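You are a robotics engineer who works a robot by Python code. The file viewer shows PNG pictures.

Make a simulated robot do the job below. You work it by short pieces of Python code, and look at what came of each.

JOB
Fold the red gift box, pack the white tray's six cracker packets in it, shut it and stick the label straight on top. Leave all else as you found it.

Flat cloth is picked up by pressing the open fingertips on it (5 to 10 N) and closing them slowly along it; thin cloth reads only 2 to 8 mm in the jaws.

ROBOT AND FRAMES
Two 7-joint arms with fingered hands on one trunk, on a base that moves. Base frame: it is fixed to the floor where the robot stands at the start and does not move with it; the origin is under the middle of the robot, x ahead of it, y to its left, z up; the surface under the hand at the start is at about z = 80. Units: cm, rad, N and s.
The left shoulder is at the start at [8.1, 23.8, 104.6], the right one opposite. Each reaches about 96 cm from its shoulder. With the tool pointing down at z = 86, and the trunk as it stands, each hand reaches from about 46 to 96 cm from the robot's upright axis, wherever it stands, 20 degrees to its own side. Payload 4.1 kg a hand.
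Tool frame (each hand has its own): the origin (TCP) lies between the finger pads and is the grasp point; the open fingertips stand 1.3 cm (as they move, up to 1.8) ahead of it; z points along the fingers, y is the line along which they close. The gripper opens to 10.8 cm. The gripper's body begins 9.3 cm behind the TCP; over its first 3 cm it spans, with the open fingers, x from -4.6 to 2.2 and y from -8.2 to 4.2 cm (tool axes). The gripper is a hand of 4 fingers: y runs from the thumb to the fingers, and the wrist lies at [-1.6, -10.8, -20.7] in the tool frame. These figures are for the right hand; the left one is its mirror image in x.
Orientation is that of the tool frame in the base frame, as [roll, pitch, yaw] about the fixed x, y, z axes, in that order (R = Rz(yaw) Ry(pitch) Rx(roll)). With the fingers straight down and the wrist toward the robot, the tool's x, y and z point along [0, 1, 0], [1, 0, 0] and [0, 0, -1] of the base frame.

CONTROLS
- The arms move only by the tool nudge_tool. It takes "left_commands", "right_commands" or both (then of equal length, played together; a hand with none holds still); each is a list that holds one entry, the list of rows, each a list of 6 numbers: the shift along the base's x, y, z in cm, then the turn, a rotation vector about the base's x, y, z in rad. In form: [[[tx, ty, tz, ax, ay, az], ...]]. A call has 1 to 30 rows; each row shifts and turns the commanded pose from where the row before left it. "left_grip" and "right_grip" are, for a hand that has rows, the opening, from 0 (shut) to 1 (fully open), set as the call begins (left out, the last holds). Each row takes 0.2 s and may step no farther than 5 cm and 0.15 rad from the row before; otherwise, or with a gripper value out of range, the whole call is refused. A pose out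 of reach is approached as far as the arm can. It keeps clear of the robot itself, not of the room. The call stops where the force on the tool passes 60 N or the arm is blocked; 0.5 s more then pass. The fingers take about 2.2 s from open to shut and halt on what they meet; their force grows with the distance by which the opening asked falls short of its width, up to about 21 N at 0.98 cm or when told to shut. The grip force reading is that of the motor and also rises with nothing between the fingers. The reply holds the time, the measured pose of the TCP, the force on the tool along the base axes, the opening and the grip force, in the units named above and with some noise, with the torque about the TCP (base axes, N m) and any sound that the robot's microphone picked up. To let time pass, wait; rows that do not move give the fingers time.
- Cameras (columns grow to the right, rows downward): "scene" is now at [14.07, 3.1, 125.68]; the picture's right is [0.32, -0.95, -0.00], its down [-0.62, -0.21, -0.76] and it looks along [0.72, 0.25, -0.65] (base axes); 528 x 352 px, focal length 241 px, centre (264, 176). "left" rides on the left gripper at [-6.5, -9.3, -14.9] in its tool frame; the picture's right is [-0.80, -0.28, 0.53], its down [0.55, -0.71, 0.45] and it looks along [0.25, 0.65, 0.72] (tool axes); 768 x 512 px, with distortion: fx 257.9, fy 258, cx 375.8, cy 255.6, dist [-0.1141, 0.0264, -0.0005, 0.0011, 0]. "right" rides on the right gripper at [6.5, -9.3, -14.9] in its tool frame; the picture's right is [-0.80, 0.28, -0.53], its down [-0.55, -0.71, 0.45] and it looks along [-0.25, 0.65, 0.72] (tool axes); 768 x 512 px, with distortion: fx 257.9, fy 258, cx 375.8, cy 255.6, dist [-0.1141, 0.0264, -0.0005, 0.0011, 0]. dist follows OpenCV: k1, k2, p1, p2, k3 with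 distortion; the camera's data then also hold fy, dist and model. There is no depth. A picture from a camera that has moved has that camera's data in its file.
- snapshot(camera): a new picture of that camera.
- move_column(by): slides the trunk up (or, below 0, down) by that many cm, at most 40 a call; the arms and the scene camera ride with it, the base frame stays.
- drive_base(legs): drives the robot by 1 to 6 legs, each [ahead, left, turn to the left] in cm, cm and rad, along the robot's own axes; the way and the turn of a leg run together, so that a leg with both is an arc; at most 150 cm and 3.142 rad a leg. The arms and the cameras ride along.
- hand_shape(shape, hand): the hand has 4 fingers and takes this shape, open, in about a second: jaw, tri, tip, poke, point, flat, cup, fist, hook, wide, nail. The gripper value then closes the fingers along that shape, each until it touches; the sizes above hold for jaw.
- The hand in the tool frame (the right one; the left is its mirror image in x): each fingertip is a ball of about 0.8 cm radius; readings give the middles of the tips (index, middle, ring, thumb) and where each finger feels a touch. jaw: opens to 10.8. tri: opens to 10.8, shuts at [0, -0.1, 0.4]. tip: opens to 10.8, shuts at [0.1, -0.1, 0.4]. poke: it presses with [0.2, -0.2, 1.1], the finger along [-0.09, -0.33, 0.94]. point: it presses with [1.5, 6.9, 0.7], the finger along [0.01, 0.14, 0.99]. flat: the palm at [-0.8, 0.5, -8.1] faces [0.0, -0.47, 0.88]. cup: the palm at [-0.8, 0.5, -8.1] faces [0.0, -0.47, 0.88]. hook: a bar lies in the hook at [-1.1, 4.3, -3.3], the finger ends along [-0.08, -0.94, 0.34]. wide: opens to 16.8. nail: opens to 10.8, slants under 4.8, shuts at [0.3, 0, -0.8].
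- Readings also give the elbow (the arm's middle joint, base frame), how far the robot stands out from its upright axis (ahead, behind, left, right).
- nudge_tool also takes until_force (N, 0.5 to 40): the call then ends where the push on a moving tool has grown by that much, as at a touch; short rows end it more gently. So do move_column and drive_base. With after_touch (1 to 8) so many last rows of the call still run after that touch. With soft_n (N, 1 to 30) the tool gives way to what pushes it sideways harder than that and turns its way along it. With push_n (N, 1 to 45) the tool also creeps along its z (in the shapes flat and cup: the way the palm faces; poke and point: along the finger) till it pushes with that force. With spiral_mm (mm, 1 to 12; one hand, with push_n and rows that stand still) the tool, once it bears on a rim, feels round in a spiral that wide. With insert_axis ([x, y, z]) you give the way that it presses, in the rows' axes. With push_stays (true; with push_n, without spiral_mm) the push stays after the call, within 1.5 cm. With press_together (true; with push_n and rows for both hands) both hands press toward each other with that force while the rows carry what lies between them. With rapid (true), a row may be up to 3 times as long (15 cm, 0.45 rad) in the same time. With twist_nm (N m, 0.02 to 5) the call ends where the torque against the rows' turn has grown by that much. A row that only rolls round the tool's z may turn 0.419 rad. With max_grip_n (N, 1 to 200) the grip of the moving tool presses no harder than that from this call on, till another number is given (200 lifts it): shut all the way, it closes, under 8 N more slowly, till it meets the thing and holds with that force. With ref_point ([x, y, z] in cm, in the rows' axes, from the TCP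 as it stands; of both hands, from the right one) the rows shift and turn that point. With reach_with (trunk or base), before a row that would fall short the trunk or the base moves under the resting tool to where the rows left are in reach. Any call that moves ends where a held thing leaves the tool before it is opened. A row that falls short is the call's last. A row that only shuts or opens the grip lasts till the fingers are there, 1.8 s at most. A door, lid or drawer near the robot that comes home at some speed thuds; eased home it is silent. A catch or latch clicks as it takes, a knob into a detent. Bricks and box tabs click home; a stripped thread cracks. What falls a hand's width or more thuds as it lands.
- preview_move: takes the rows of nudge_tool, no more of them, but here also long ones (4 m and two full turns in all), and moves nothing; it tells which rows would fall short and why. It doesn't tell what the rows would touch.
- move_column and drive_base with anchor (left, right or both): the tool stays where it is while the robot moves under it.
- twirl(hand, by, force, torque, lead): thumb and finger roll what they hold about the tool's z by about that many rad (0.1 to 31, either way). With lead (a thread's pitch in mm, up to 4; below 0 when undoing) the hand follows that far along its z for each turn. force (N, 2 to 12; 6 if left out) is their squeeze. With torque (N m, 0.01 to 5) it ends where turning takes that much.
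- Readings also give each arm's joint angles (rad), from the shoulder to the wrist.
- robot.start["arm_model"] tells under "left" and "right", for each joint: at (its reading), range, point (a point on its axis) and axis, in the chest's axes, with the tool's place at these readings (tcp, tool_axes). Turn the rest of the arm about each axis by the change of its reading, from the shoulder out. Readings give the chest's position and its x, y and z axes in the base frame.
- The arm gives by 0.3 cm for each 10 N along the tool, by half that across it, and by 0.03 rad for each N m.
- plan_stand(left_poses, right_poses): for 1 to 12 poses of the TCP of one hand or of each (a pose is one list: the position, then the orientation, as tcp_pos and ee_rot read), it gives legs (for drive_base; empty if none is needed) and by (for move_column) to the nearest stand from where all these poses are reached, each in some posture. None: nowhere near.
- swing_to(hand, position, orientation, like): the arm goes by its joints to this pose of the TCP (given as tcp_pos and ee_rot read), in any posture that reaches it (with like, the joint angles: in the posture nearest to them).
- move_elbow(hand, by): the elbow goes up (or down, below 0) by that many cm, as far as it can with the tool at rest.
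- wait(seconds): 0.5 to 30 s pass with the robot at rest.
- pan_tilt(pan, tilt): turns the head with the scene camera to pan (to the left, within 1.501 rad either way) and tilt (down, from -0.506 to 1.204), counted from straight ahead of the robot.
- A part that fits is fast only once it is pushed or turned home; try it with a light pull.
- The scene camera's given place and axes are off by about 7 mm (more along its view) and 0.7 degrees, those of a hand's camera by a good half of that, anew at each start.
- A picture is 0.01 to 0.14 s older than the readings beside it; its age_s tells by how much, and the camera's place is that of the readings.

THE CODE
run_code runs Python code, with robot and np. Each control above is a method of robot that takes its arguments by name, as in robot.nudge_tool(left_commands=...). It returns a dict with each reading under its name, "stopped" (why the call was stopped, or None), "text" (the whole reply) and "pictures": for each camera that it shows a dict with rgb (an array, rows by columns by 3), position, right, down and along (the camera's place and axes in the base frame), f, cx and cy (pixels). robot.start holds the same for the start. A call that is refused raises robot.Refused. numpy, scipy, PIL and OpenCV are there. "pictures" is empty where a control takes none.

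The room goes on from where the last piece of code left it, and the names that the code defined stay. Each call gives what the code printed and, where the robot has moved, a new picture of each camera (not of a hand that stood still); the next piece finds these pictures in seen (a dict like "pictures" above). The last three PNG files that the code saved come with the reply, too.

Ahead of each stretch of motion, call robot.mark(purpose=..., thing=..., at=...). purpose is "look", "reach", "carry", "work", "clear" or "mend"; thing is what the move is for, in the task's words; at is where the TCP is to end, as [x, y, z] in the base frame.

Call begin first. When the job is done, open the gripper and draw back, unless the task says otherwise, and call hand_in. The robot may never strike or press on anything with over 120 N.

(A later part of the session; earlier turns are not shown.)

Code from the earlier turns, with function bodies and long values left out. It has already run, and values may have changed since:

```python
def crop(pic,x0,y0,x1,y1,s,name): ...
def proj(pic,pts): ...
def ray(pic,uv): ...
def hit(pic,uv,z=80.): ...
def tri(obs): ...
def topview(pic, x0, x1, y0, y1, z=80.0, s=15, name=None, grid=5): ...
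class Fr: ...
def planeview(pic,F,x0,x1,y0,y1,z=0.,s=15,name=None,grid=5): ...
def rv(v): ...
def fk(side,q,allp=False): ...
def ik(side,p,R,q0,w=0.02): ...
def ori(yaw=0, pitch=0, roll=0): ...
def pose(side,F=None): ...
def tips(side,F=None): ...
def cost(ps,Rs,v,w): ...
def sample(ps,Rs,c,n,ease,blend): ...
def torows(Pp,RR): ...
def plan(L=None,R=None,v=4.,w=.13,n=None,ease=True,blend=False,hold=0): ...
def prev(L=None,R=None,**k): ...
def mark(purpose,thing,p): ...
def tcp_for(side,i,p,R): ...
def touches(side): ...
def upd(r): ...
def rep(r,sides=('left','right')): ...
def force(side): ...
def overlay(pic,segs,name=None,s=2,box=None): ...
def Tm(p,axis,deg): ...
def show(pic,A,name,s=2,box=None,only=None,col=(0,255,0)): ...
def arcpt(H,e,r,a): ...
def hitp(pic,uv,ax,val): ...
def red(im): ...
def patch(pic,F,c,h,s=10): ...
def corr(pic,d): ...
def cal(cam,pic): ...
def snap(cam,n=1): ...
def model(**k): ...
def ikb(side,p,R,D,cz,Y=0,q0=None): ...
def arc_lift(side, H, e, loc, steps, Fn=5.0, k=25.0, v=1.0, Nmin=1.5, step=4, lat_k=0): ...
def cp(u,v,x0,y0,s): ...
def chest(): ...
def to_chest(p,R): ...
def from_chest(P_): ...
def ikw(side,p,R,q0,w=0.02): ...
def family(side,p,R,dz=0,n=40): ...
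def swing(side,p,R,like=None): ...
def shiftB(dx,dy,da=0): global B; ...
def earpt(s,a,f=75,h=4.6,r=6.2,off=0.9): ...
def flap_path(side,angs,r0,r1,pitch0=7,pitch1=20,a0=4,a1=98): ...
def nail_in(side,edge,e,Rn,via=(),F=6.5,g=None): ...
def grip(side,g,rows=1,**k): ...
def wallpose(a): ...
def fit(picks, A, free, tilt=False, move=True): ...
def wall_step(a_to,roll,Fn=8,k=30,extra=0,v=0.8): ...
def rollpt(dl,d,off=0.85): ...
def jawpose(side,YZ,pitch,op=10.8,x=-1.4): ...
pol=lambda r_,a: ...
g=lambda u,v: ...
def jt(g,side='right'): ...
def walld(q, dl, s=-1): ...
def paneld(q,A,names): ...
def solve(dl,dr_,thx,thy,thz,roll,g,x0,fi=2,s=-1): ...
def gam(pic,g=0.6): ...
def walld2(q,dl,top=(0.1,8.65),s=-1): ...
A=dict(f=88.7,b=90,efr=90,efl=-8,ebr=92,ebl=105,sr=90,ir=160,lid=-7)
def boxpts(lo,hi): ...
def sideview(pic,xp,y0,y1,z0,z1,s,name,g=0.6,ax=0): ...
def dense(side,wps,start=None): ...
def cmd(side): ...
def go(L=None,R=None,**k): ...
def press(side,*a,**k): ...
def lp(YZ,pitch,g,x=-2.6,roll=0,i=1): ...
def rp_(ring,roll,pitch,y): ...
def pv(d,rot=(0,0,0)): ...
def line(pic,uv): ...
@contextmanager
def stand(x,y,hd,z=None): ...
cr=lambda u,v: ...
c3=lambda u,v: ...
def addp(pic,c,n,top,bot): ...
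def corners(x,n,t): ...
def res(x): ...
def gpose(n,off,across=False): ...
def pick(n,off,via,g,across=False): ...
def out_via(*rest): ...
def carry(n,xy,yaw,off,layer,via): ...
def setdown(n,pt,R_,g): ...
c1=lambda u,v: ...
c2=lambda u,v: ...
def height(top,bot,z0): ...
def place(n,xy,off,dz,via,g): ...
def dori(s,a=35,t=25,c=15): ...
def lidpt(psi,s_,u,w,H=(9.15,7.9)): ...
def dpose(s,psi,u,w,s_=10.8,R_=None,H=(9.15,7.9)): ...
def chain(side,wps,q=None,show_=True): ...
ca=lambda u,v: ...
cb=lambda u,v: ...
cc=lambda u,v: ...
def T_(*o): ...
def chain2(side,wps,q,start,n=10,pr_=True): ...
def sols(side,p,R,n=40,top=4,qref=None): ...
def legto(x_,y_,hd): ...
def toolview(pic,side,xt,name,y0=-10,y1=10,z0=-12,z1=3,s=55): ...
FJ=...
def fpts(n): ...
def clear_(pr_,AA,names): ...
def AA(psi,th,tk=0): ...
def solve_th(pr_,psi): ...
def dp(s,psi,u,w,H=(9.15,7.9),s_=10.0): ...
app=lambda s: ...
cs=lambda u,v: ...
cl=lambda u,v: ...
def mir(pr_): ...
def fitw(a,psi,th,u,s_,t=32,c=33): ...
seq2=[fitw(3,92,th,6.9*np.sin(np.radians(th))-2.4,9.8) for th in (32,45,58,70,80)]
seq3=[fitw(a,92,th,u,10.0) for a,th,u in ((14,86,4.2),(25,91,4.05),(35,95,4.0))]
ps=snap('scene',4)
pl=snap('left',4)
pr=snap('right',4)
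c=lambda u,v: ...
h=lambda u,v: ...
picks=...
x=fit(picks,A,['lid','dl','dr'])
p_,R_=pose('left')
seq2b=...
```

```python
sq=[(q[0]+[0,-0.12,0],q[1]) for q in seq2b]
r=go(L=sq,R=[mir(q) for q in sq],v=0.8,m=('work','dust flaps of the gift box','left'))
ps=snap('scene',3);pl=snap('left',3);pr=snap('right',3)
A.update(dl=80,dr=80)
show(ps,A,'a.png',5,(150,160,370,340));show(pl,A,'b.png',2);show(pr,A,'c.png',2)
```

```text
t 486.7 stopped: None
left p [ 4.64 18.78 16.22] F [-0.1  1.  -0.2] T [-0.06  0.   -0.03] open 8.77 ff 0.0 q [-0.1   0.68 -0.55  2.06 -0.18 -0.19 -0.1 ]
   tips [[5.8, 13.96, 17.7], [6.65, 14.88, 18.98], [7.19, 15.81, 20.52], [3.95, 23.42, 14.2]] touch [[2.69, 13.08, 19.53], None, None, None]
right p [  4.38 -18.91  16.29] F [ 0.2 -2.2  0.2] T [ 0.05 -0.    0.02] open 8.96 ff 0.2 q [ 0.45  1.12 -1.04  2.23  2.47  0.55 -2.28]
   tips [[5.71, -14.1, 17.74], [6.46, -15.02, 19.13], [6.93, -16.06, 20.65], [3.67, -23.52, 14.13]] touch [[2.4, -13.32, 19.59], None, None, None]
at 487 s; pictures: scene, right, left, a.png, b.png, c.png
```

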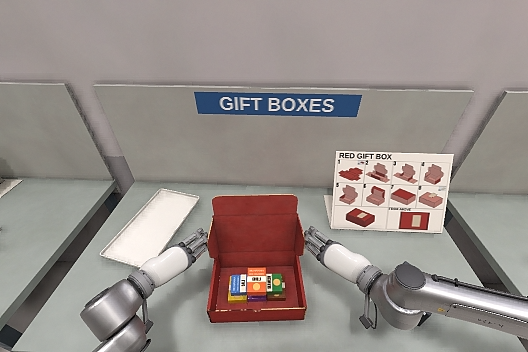

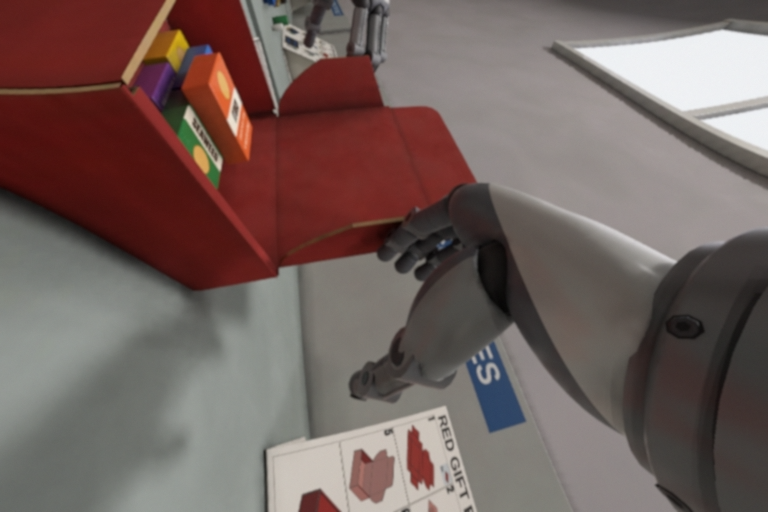

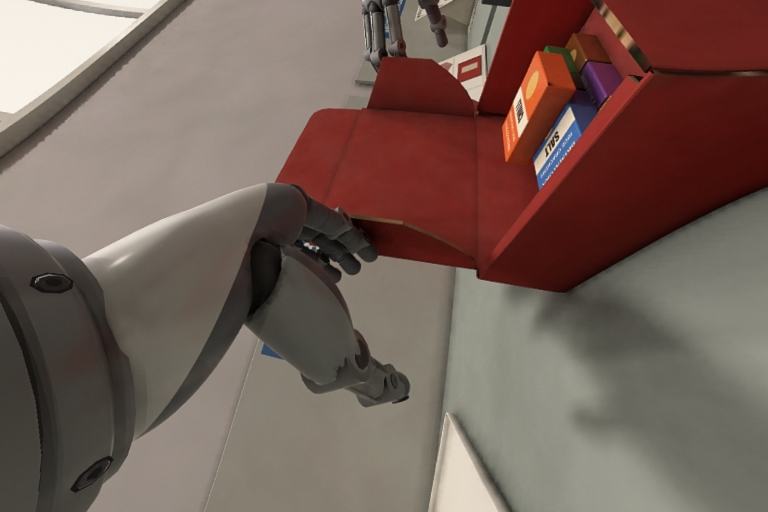

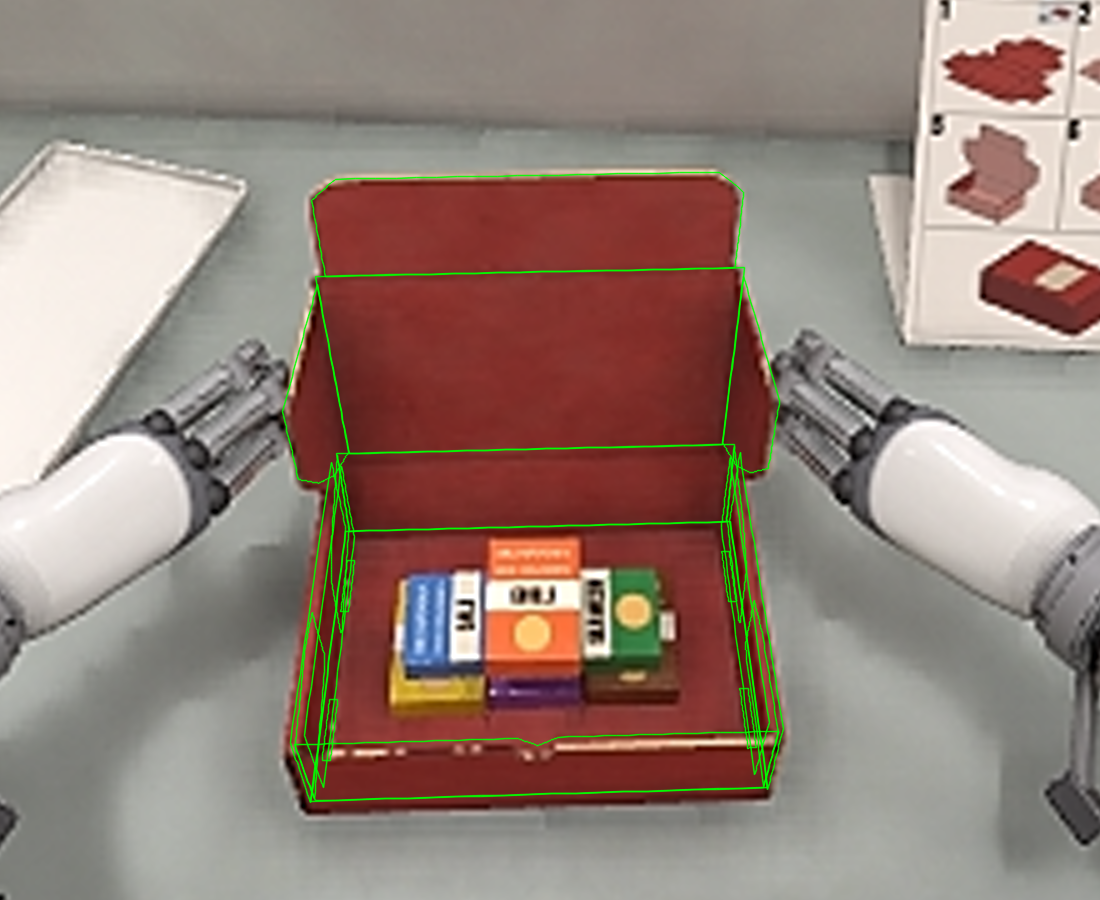

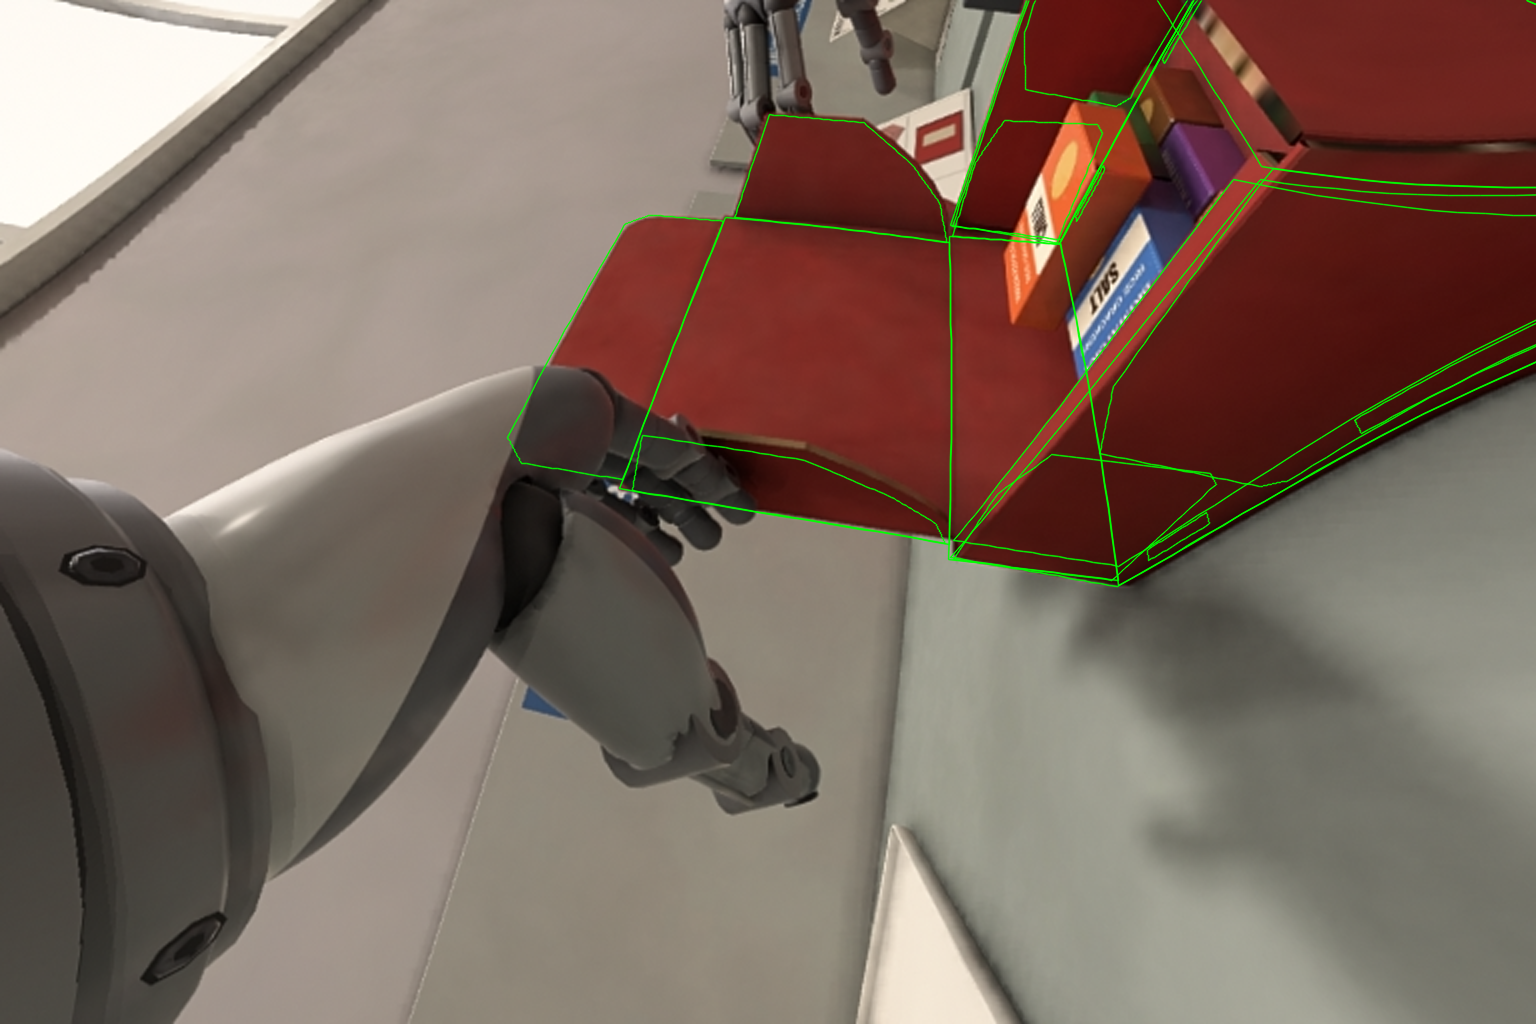

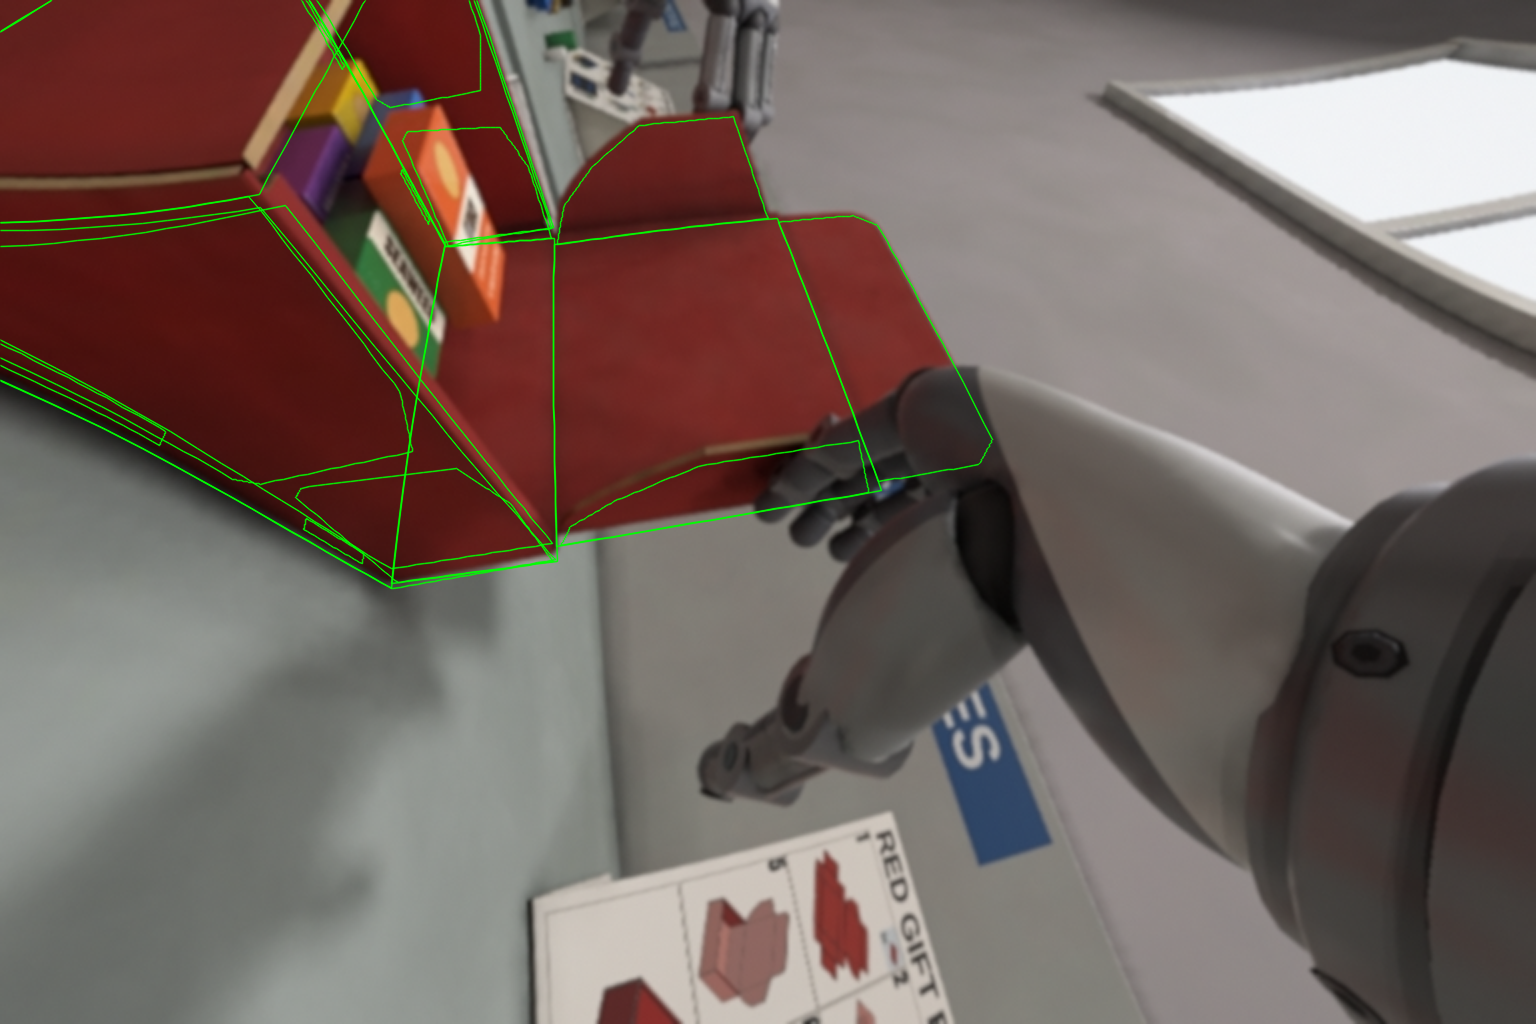

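```python
crop(gam(pl),560,0,768,150,6,'a.png');crop(gam(pr),0,0,208,150,6,'b.png');crop(gam(ps),195,190,320,330,8,'c.png')
```

```text
at 487 s; pictures: a.png, b.png, c.png
```

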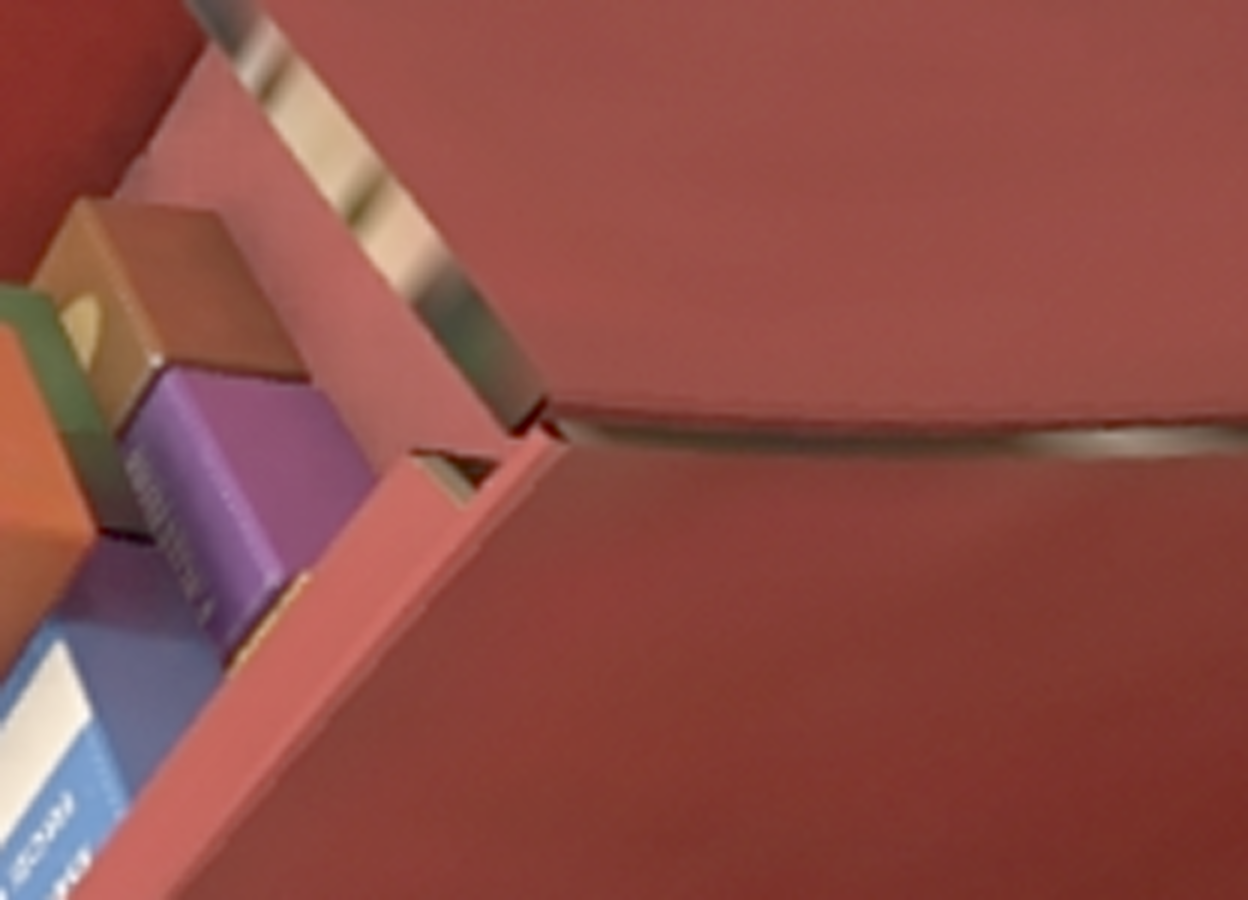

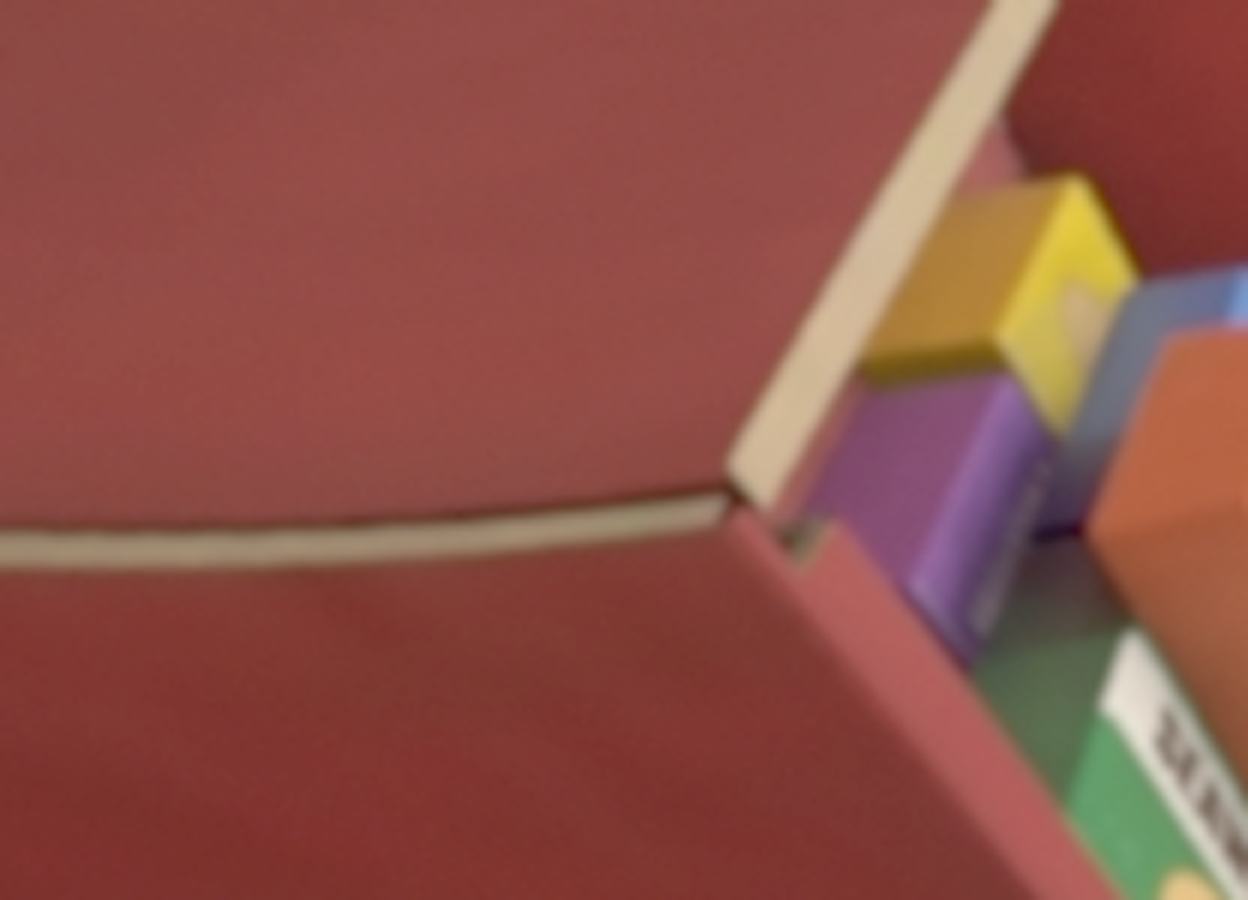

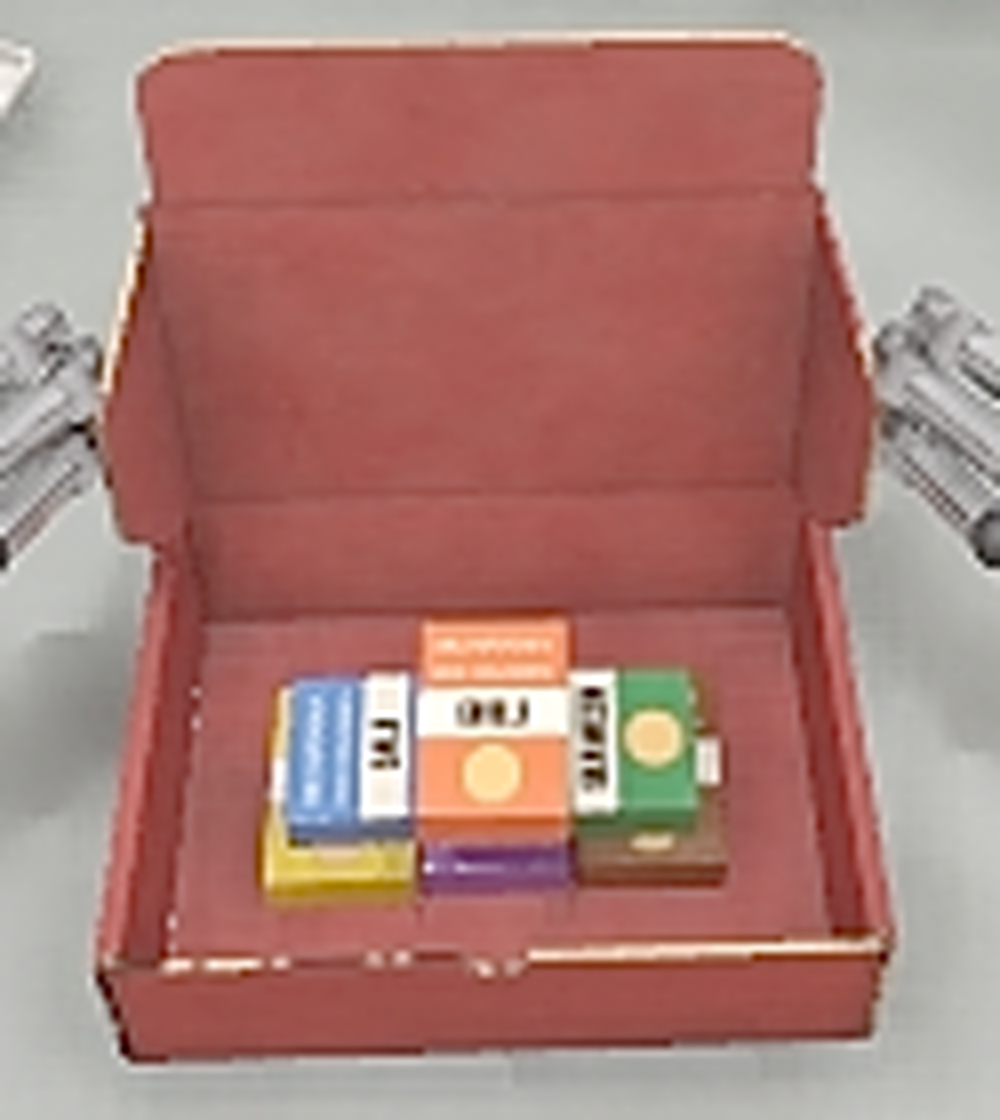

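```python
c=lambda u,v:cp(u,v,195,190,8)
picks=[(ps,c(128,1060),'base',3),(ps,c(872,1036),'base',0),(ps,c(104,964),'front',5),(ps,c(888,940),'front',1),
(ps,c(142,206),'lid',2),(ps,c(820,190),'lid',1),
(pl,cp(530,418,560,0,6),'front',5),(pr,cp(748,490,0,0,6),'front',1),
(pl,h(769,115),'dr',4),(pl,h(867,120),'dr',3),(pl,h(808,446),'dl',3),(pl,h(724,216),'lid',1),(pl,h(955,538),'lid',3),(pl,h(953,232),'lid',0),
(pr,h(738,112),'dl',4),(pr,h(640,119),'dl',3),(pr,h(703,451),'dr',3),(pr,h(778,214),'lid',2),(pr,h(556,536),'lid',0),(pr,h(555,233),'lid',3)]
x=fit(picks,A,['lid','dl','dr','f','b'])
```

```text
shift [-0.59  0.26] turn 0.23 z 0.00 tilt [-0.  0.] {'lid': np.float64(3.5), 'dl': np.float64(84.3), 'dr': np.float64(80.8), 'f': np.float64(89.5), 'b': np.float64(83.9)}
[[-0.0, 0.2], [-1.0, 0.0], [-0.3, 0.5], [-0.9, 0.3], [-0.8, 0.1], [0.3, 0.1], [-0.9, -0.2], [-3.0, 0.5], [-1.7, -0.7], [-2.8, -0.6], [-3.2, -0.3], [0.1, 0.8], [-0.9, 2.8], [-0.7, 3.0], [-1.0, 0.1], [0.3, -0.5], [-1.2, 0.1], [-1.2, -0.5], [-1.8, -0.1], [-1.9, 0.6]]
at 487 s; pictures: none, as the robot has not moved
```

```python
shiftB(x[0],x[1],np.degrees(x[2]));A.update(lid=3.5,f=89.5,b=84)
s3=[fitw(14,92.5,86,3.6,10),fitw(25,92.5,91,3.75,10),fitw(35,92.5,95,3.8,10)]
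wl=s3+[dp(1,p,3.8,12.55) for p in (88,83)]
wr=[mir(q) for q in s3]+[dp(-1,p,3.8,12.55) for p in (88,83)]
prev(L=wl,R=wr,v=0.8)
print([np.round(q[0],2) for q in wl])
```

```text
14 92.5 86 3.6 13.25 {'index': (-0.01, -1.0), 'middle': (0.38, -1.0), 'ring': (1.47, -1.4)}
25 92.5 91 3.75 12.79 {'index': (-0.02, 0.5), 'middle': (0.26, -1.0), 'ring': (1.05, 0.0)}
35 92.5 95 3.8 12.55 {'index': (-0.01, 0.5), 'middle': (0.14, 0.4), 'ring': (0.56, 0.0)}
8 rows: every row is in reach
left fingertips at the last pose, as now bent (base frame): [[70.8, 32.9, 97.3], [72.0, 33.5, 98.5], [72.9, 34.2, 99.9], [72.0, 42.4, 93.5]]
right fingertips at the last pose, as now bent (base frame): [[75.7, 8.4, 97.3], [77.0, 8.3, 98.6], [78.2, 7.9, 100.0], [80.6, 0.1, 93.6]]
[array([ 5.78, 18.16, 16.57]), array([ 6.57, 17.65, 16.58]), array([ 7.35, 17.21, 16.58]), array([ 6.52, 17.21, 16.23]), array([ 5.62, 17.21, 15.79])]
at 487 s; pictures: scene
```

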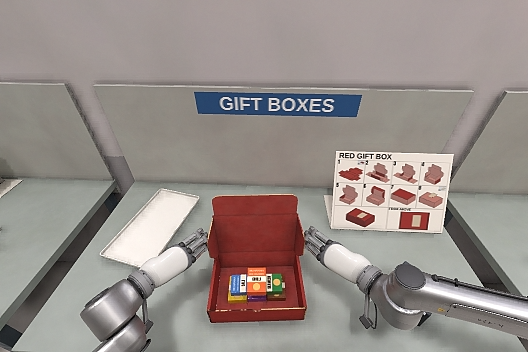

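```python
r=go(L=wl,R=wr,v=0.8,w=0.07,m=('work','dust flaps and lid of the gift box','left'))
ps=snap('scene',3);pl=snap('left',3);pr=snap('right',3)
A.update(dl=95,dr=95,lid=96-83)
show(ps,A,'a.png',5,(150,160,370,340));show(pl,A,'b.png',2);show(pr,A,'c.png',2)
```

```text
t 489.6 stopped: None
left p [ 5.76 17.43 15.72] F [1.4 3.2 2. ] T [-0.13  0.01 -0.02] open 8.68 ff 0.1 q [ 0.34  1.1  -1.02  1.81  0.06  0.43  0.02]
   tips [[4.32, 12.74, 17.46], [5.54, 13.08, 18.51], [6.57, 13.58, 20.0], [7.53, 21.72, 13.58]] touch [[4.42, 11.95, 16.78], None, None, None]
right p [  5.59 -17.38  15.92] F [ 0.1 -2.8  1.8] T [0.1  0.03 0.02] open 8.99 ff 0.0 q [ 0.32  1.   -0.65  1.94  2.25 -0.44 -2.07]
   tips [[4.03, -12.6, 17.59], [5.43, -12.95, 18.75], [6.39, -13.43, 20.33], [7.31, -21.67, 13.68]] touch [[4.17, -11.77, 17.04], None, None, None]
at 490 s; pictures: scene, right, left, a.png, b.png, c.png
```

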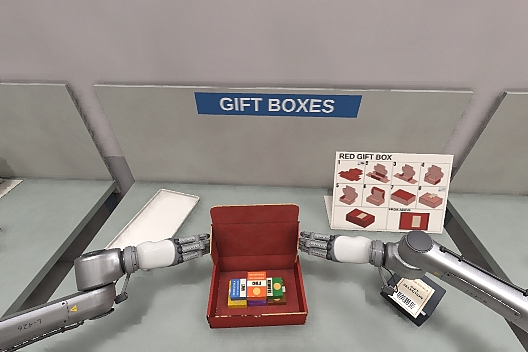

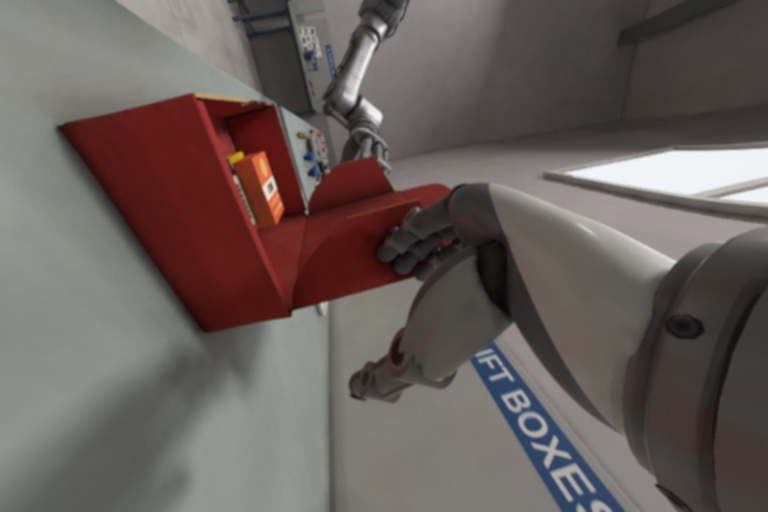

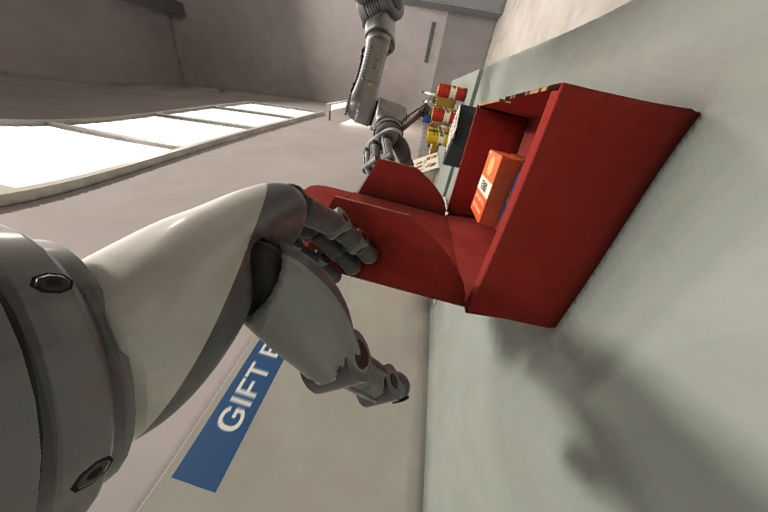

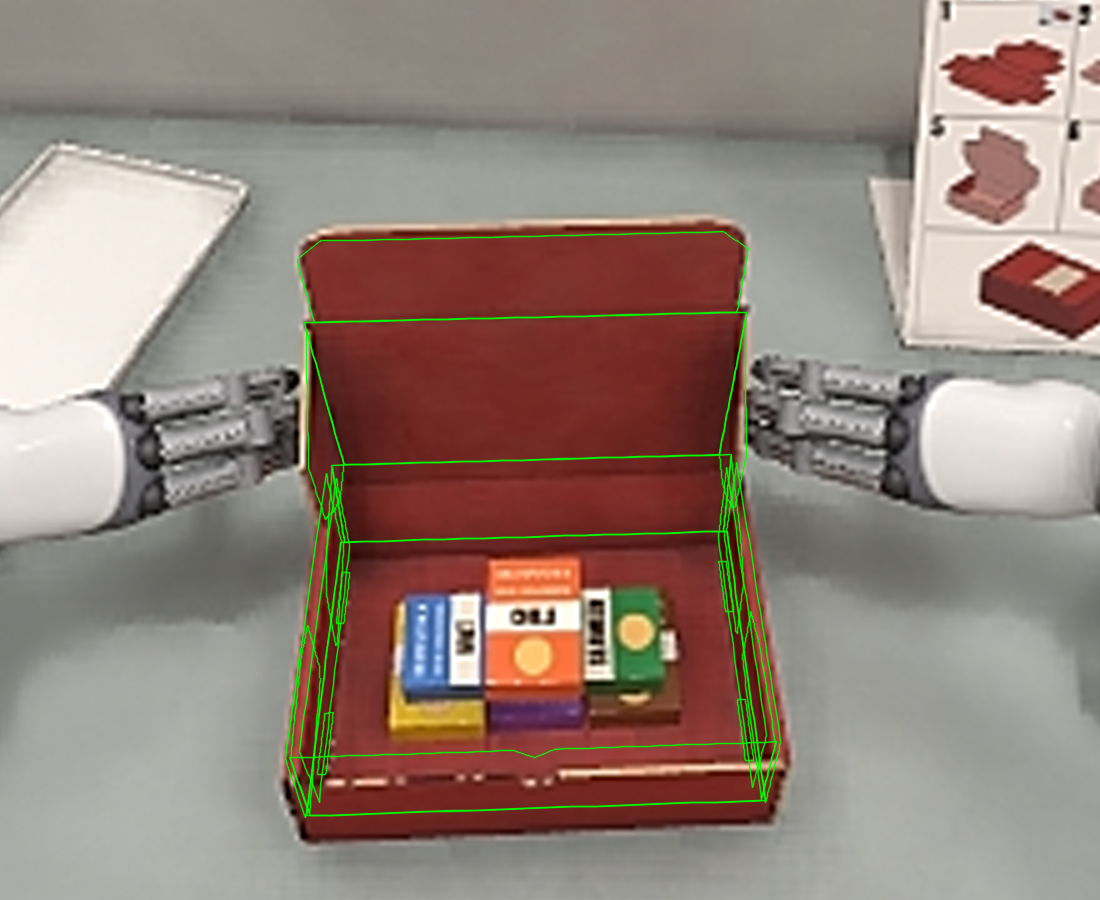

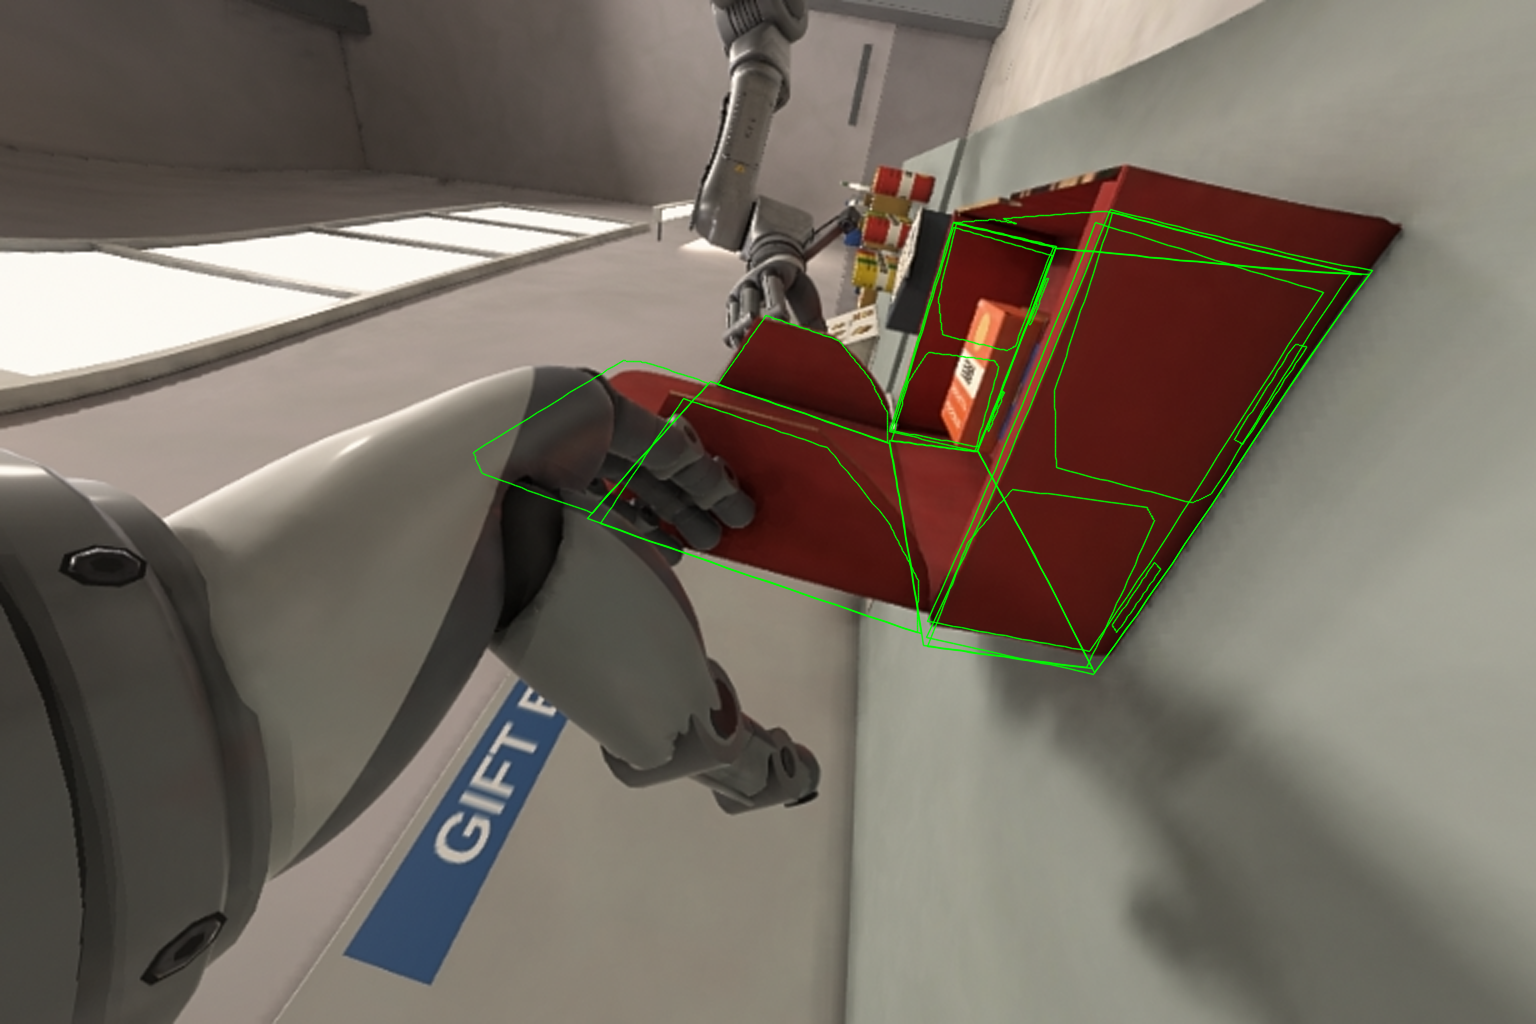

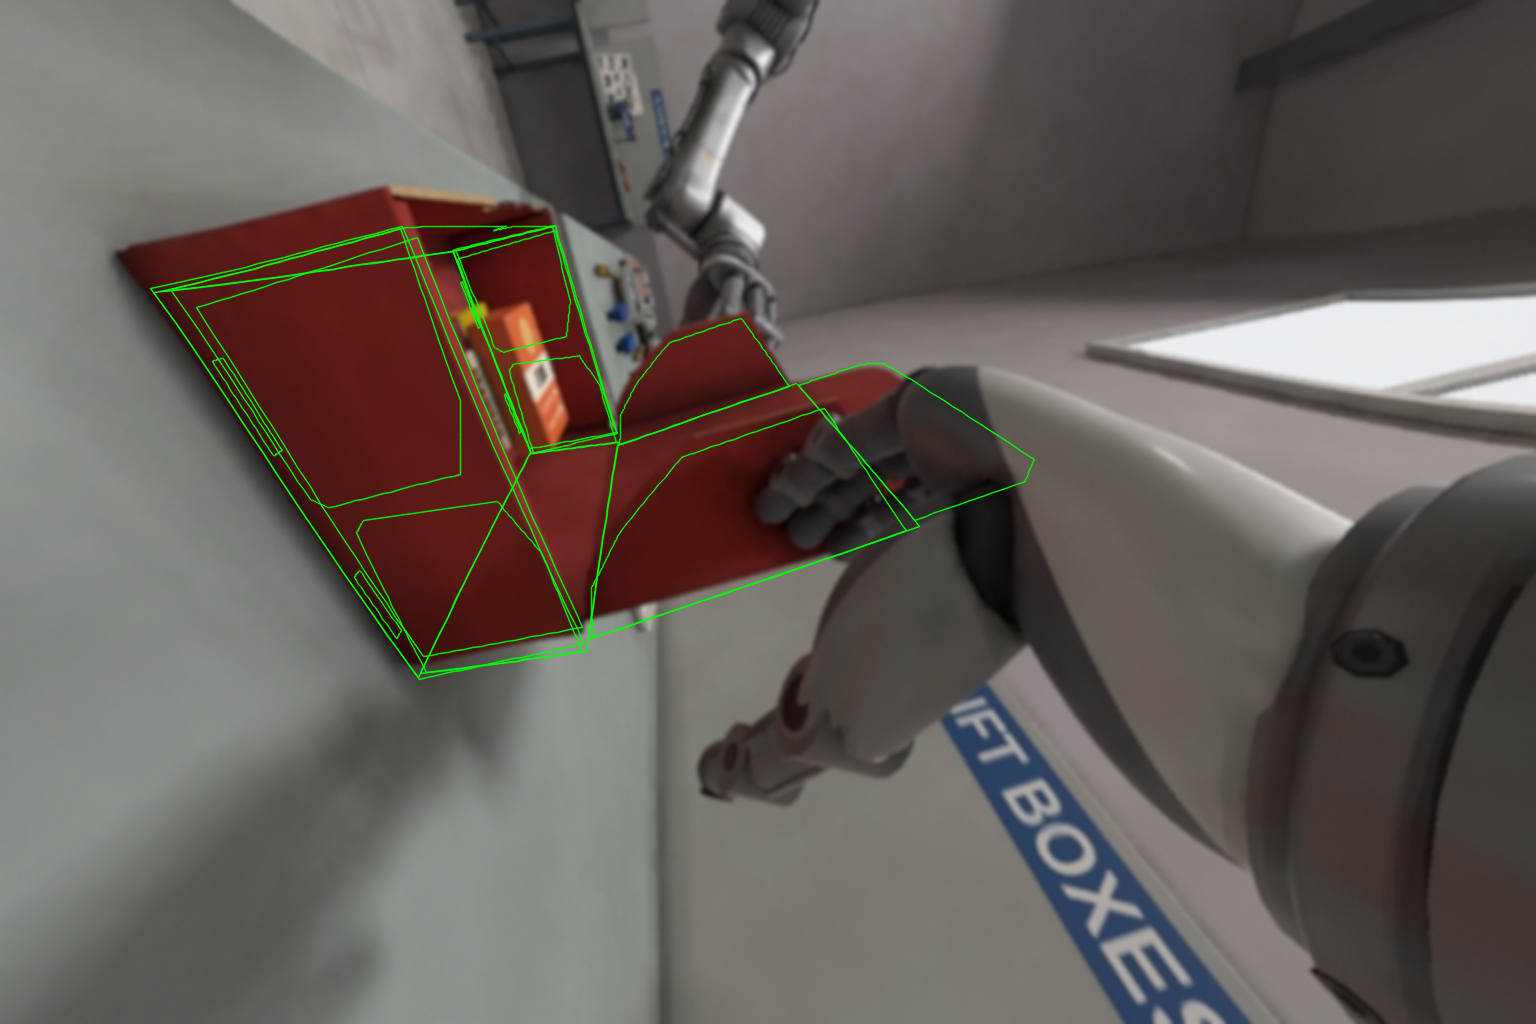

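```python
crop(gam(ps),195,195,320,335,8,'a.png');crop(gam(pl),290,60,720,350,3,'b.png');crop(gam(pr),40,70,470,360,3,'c.png')
```

```text
at 490 s; pictures: a.png, b.png, c.png
```

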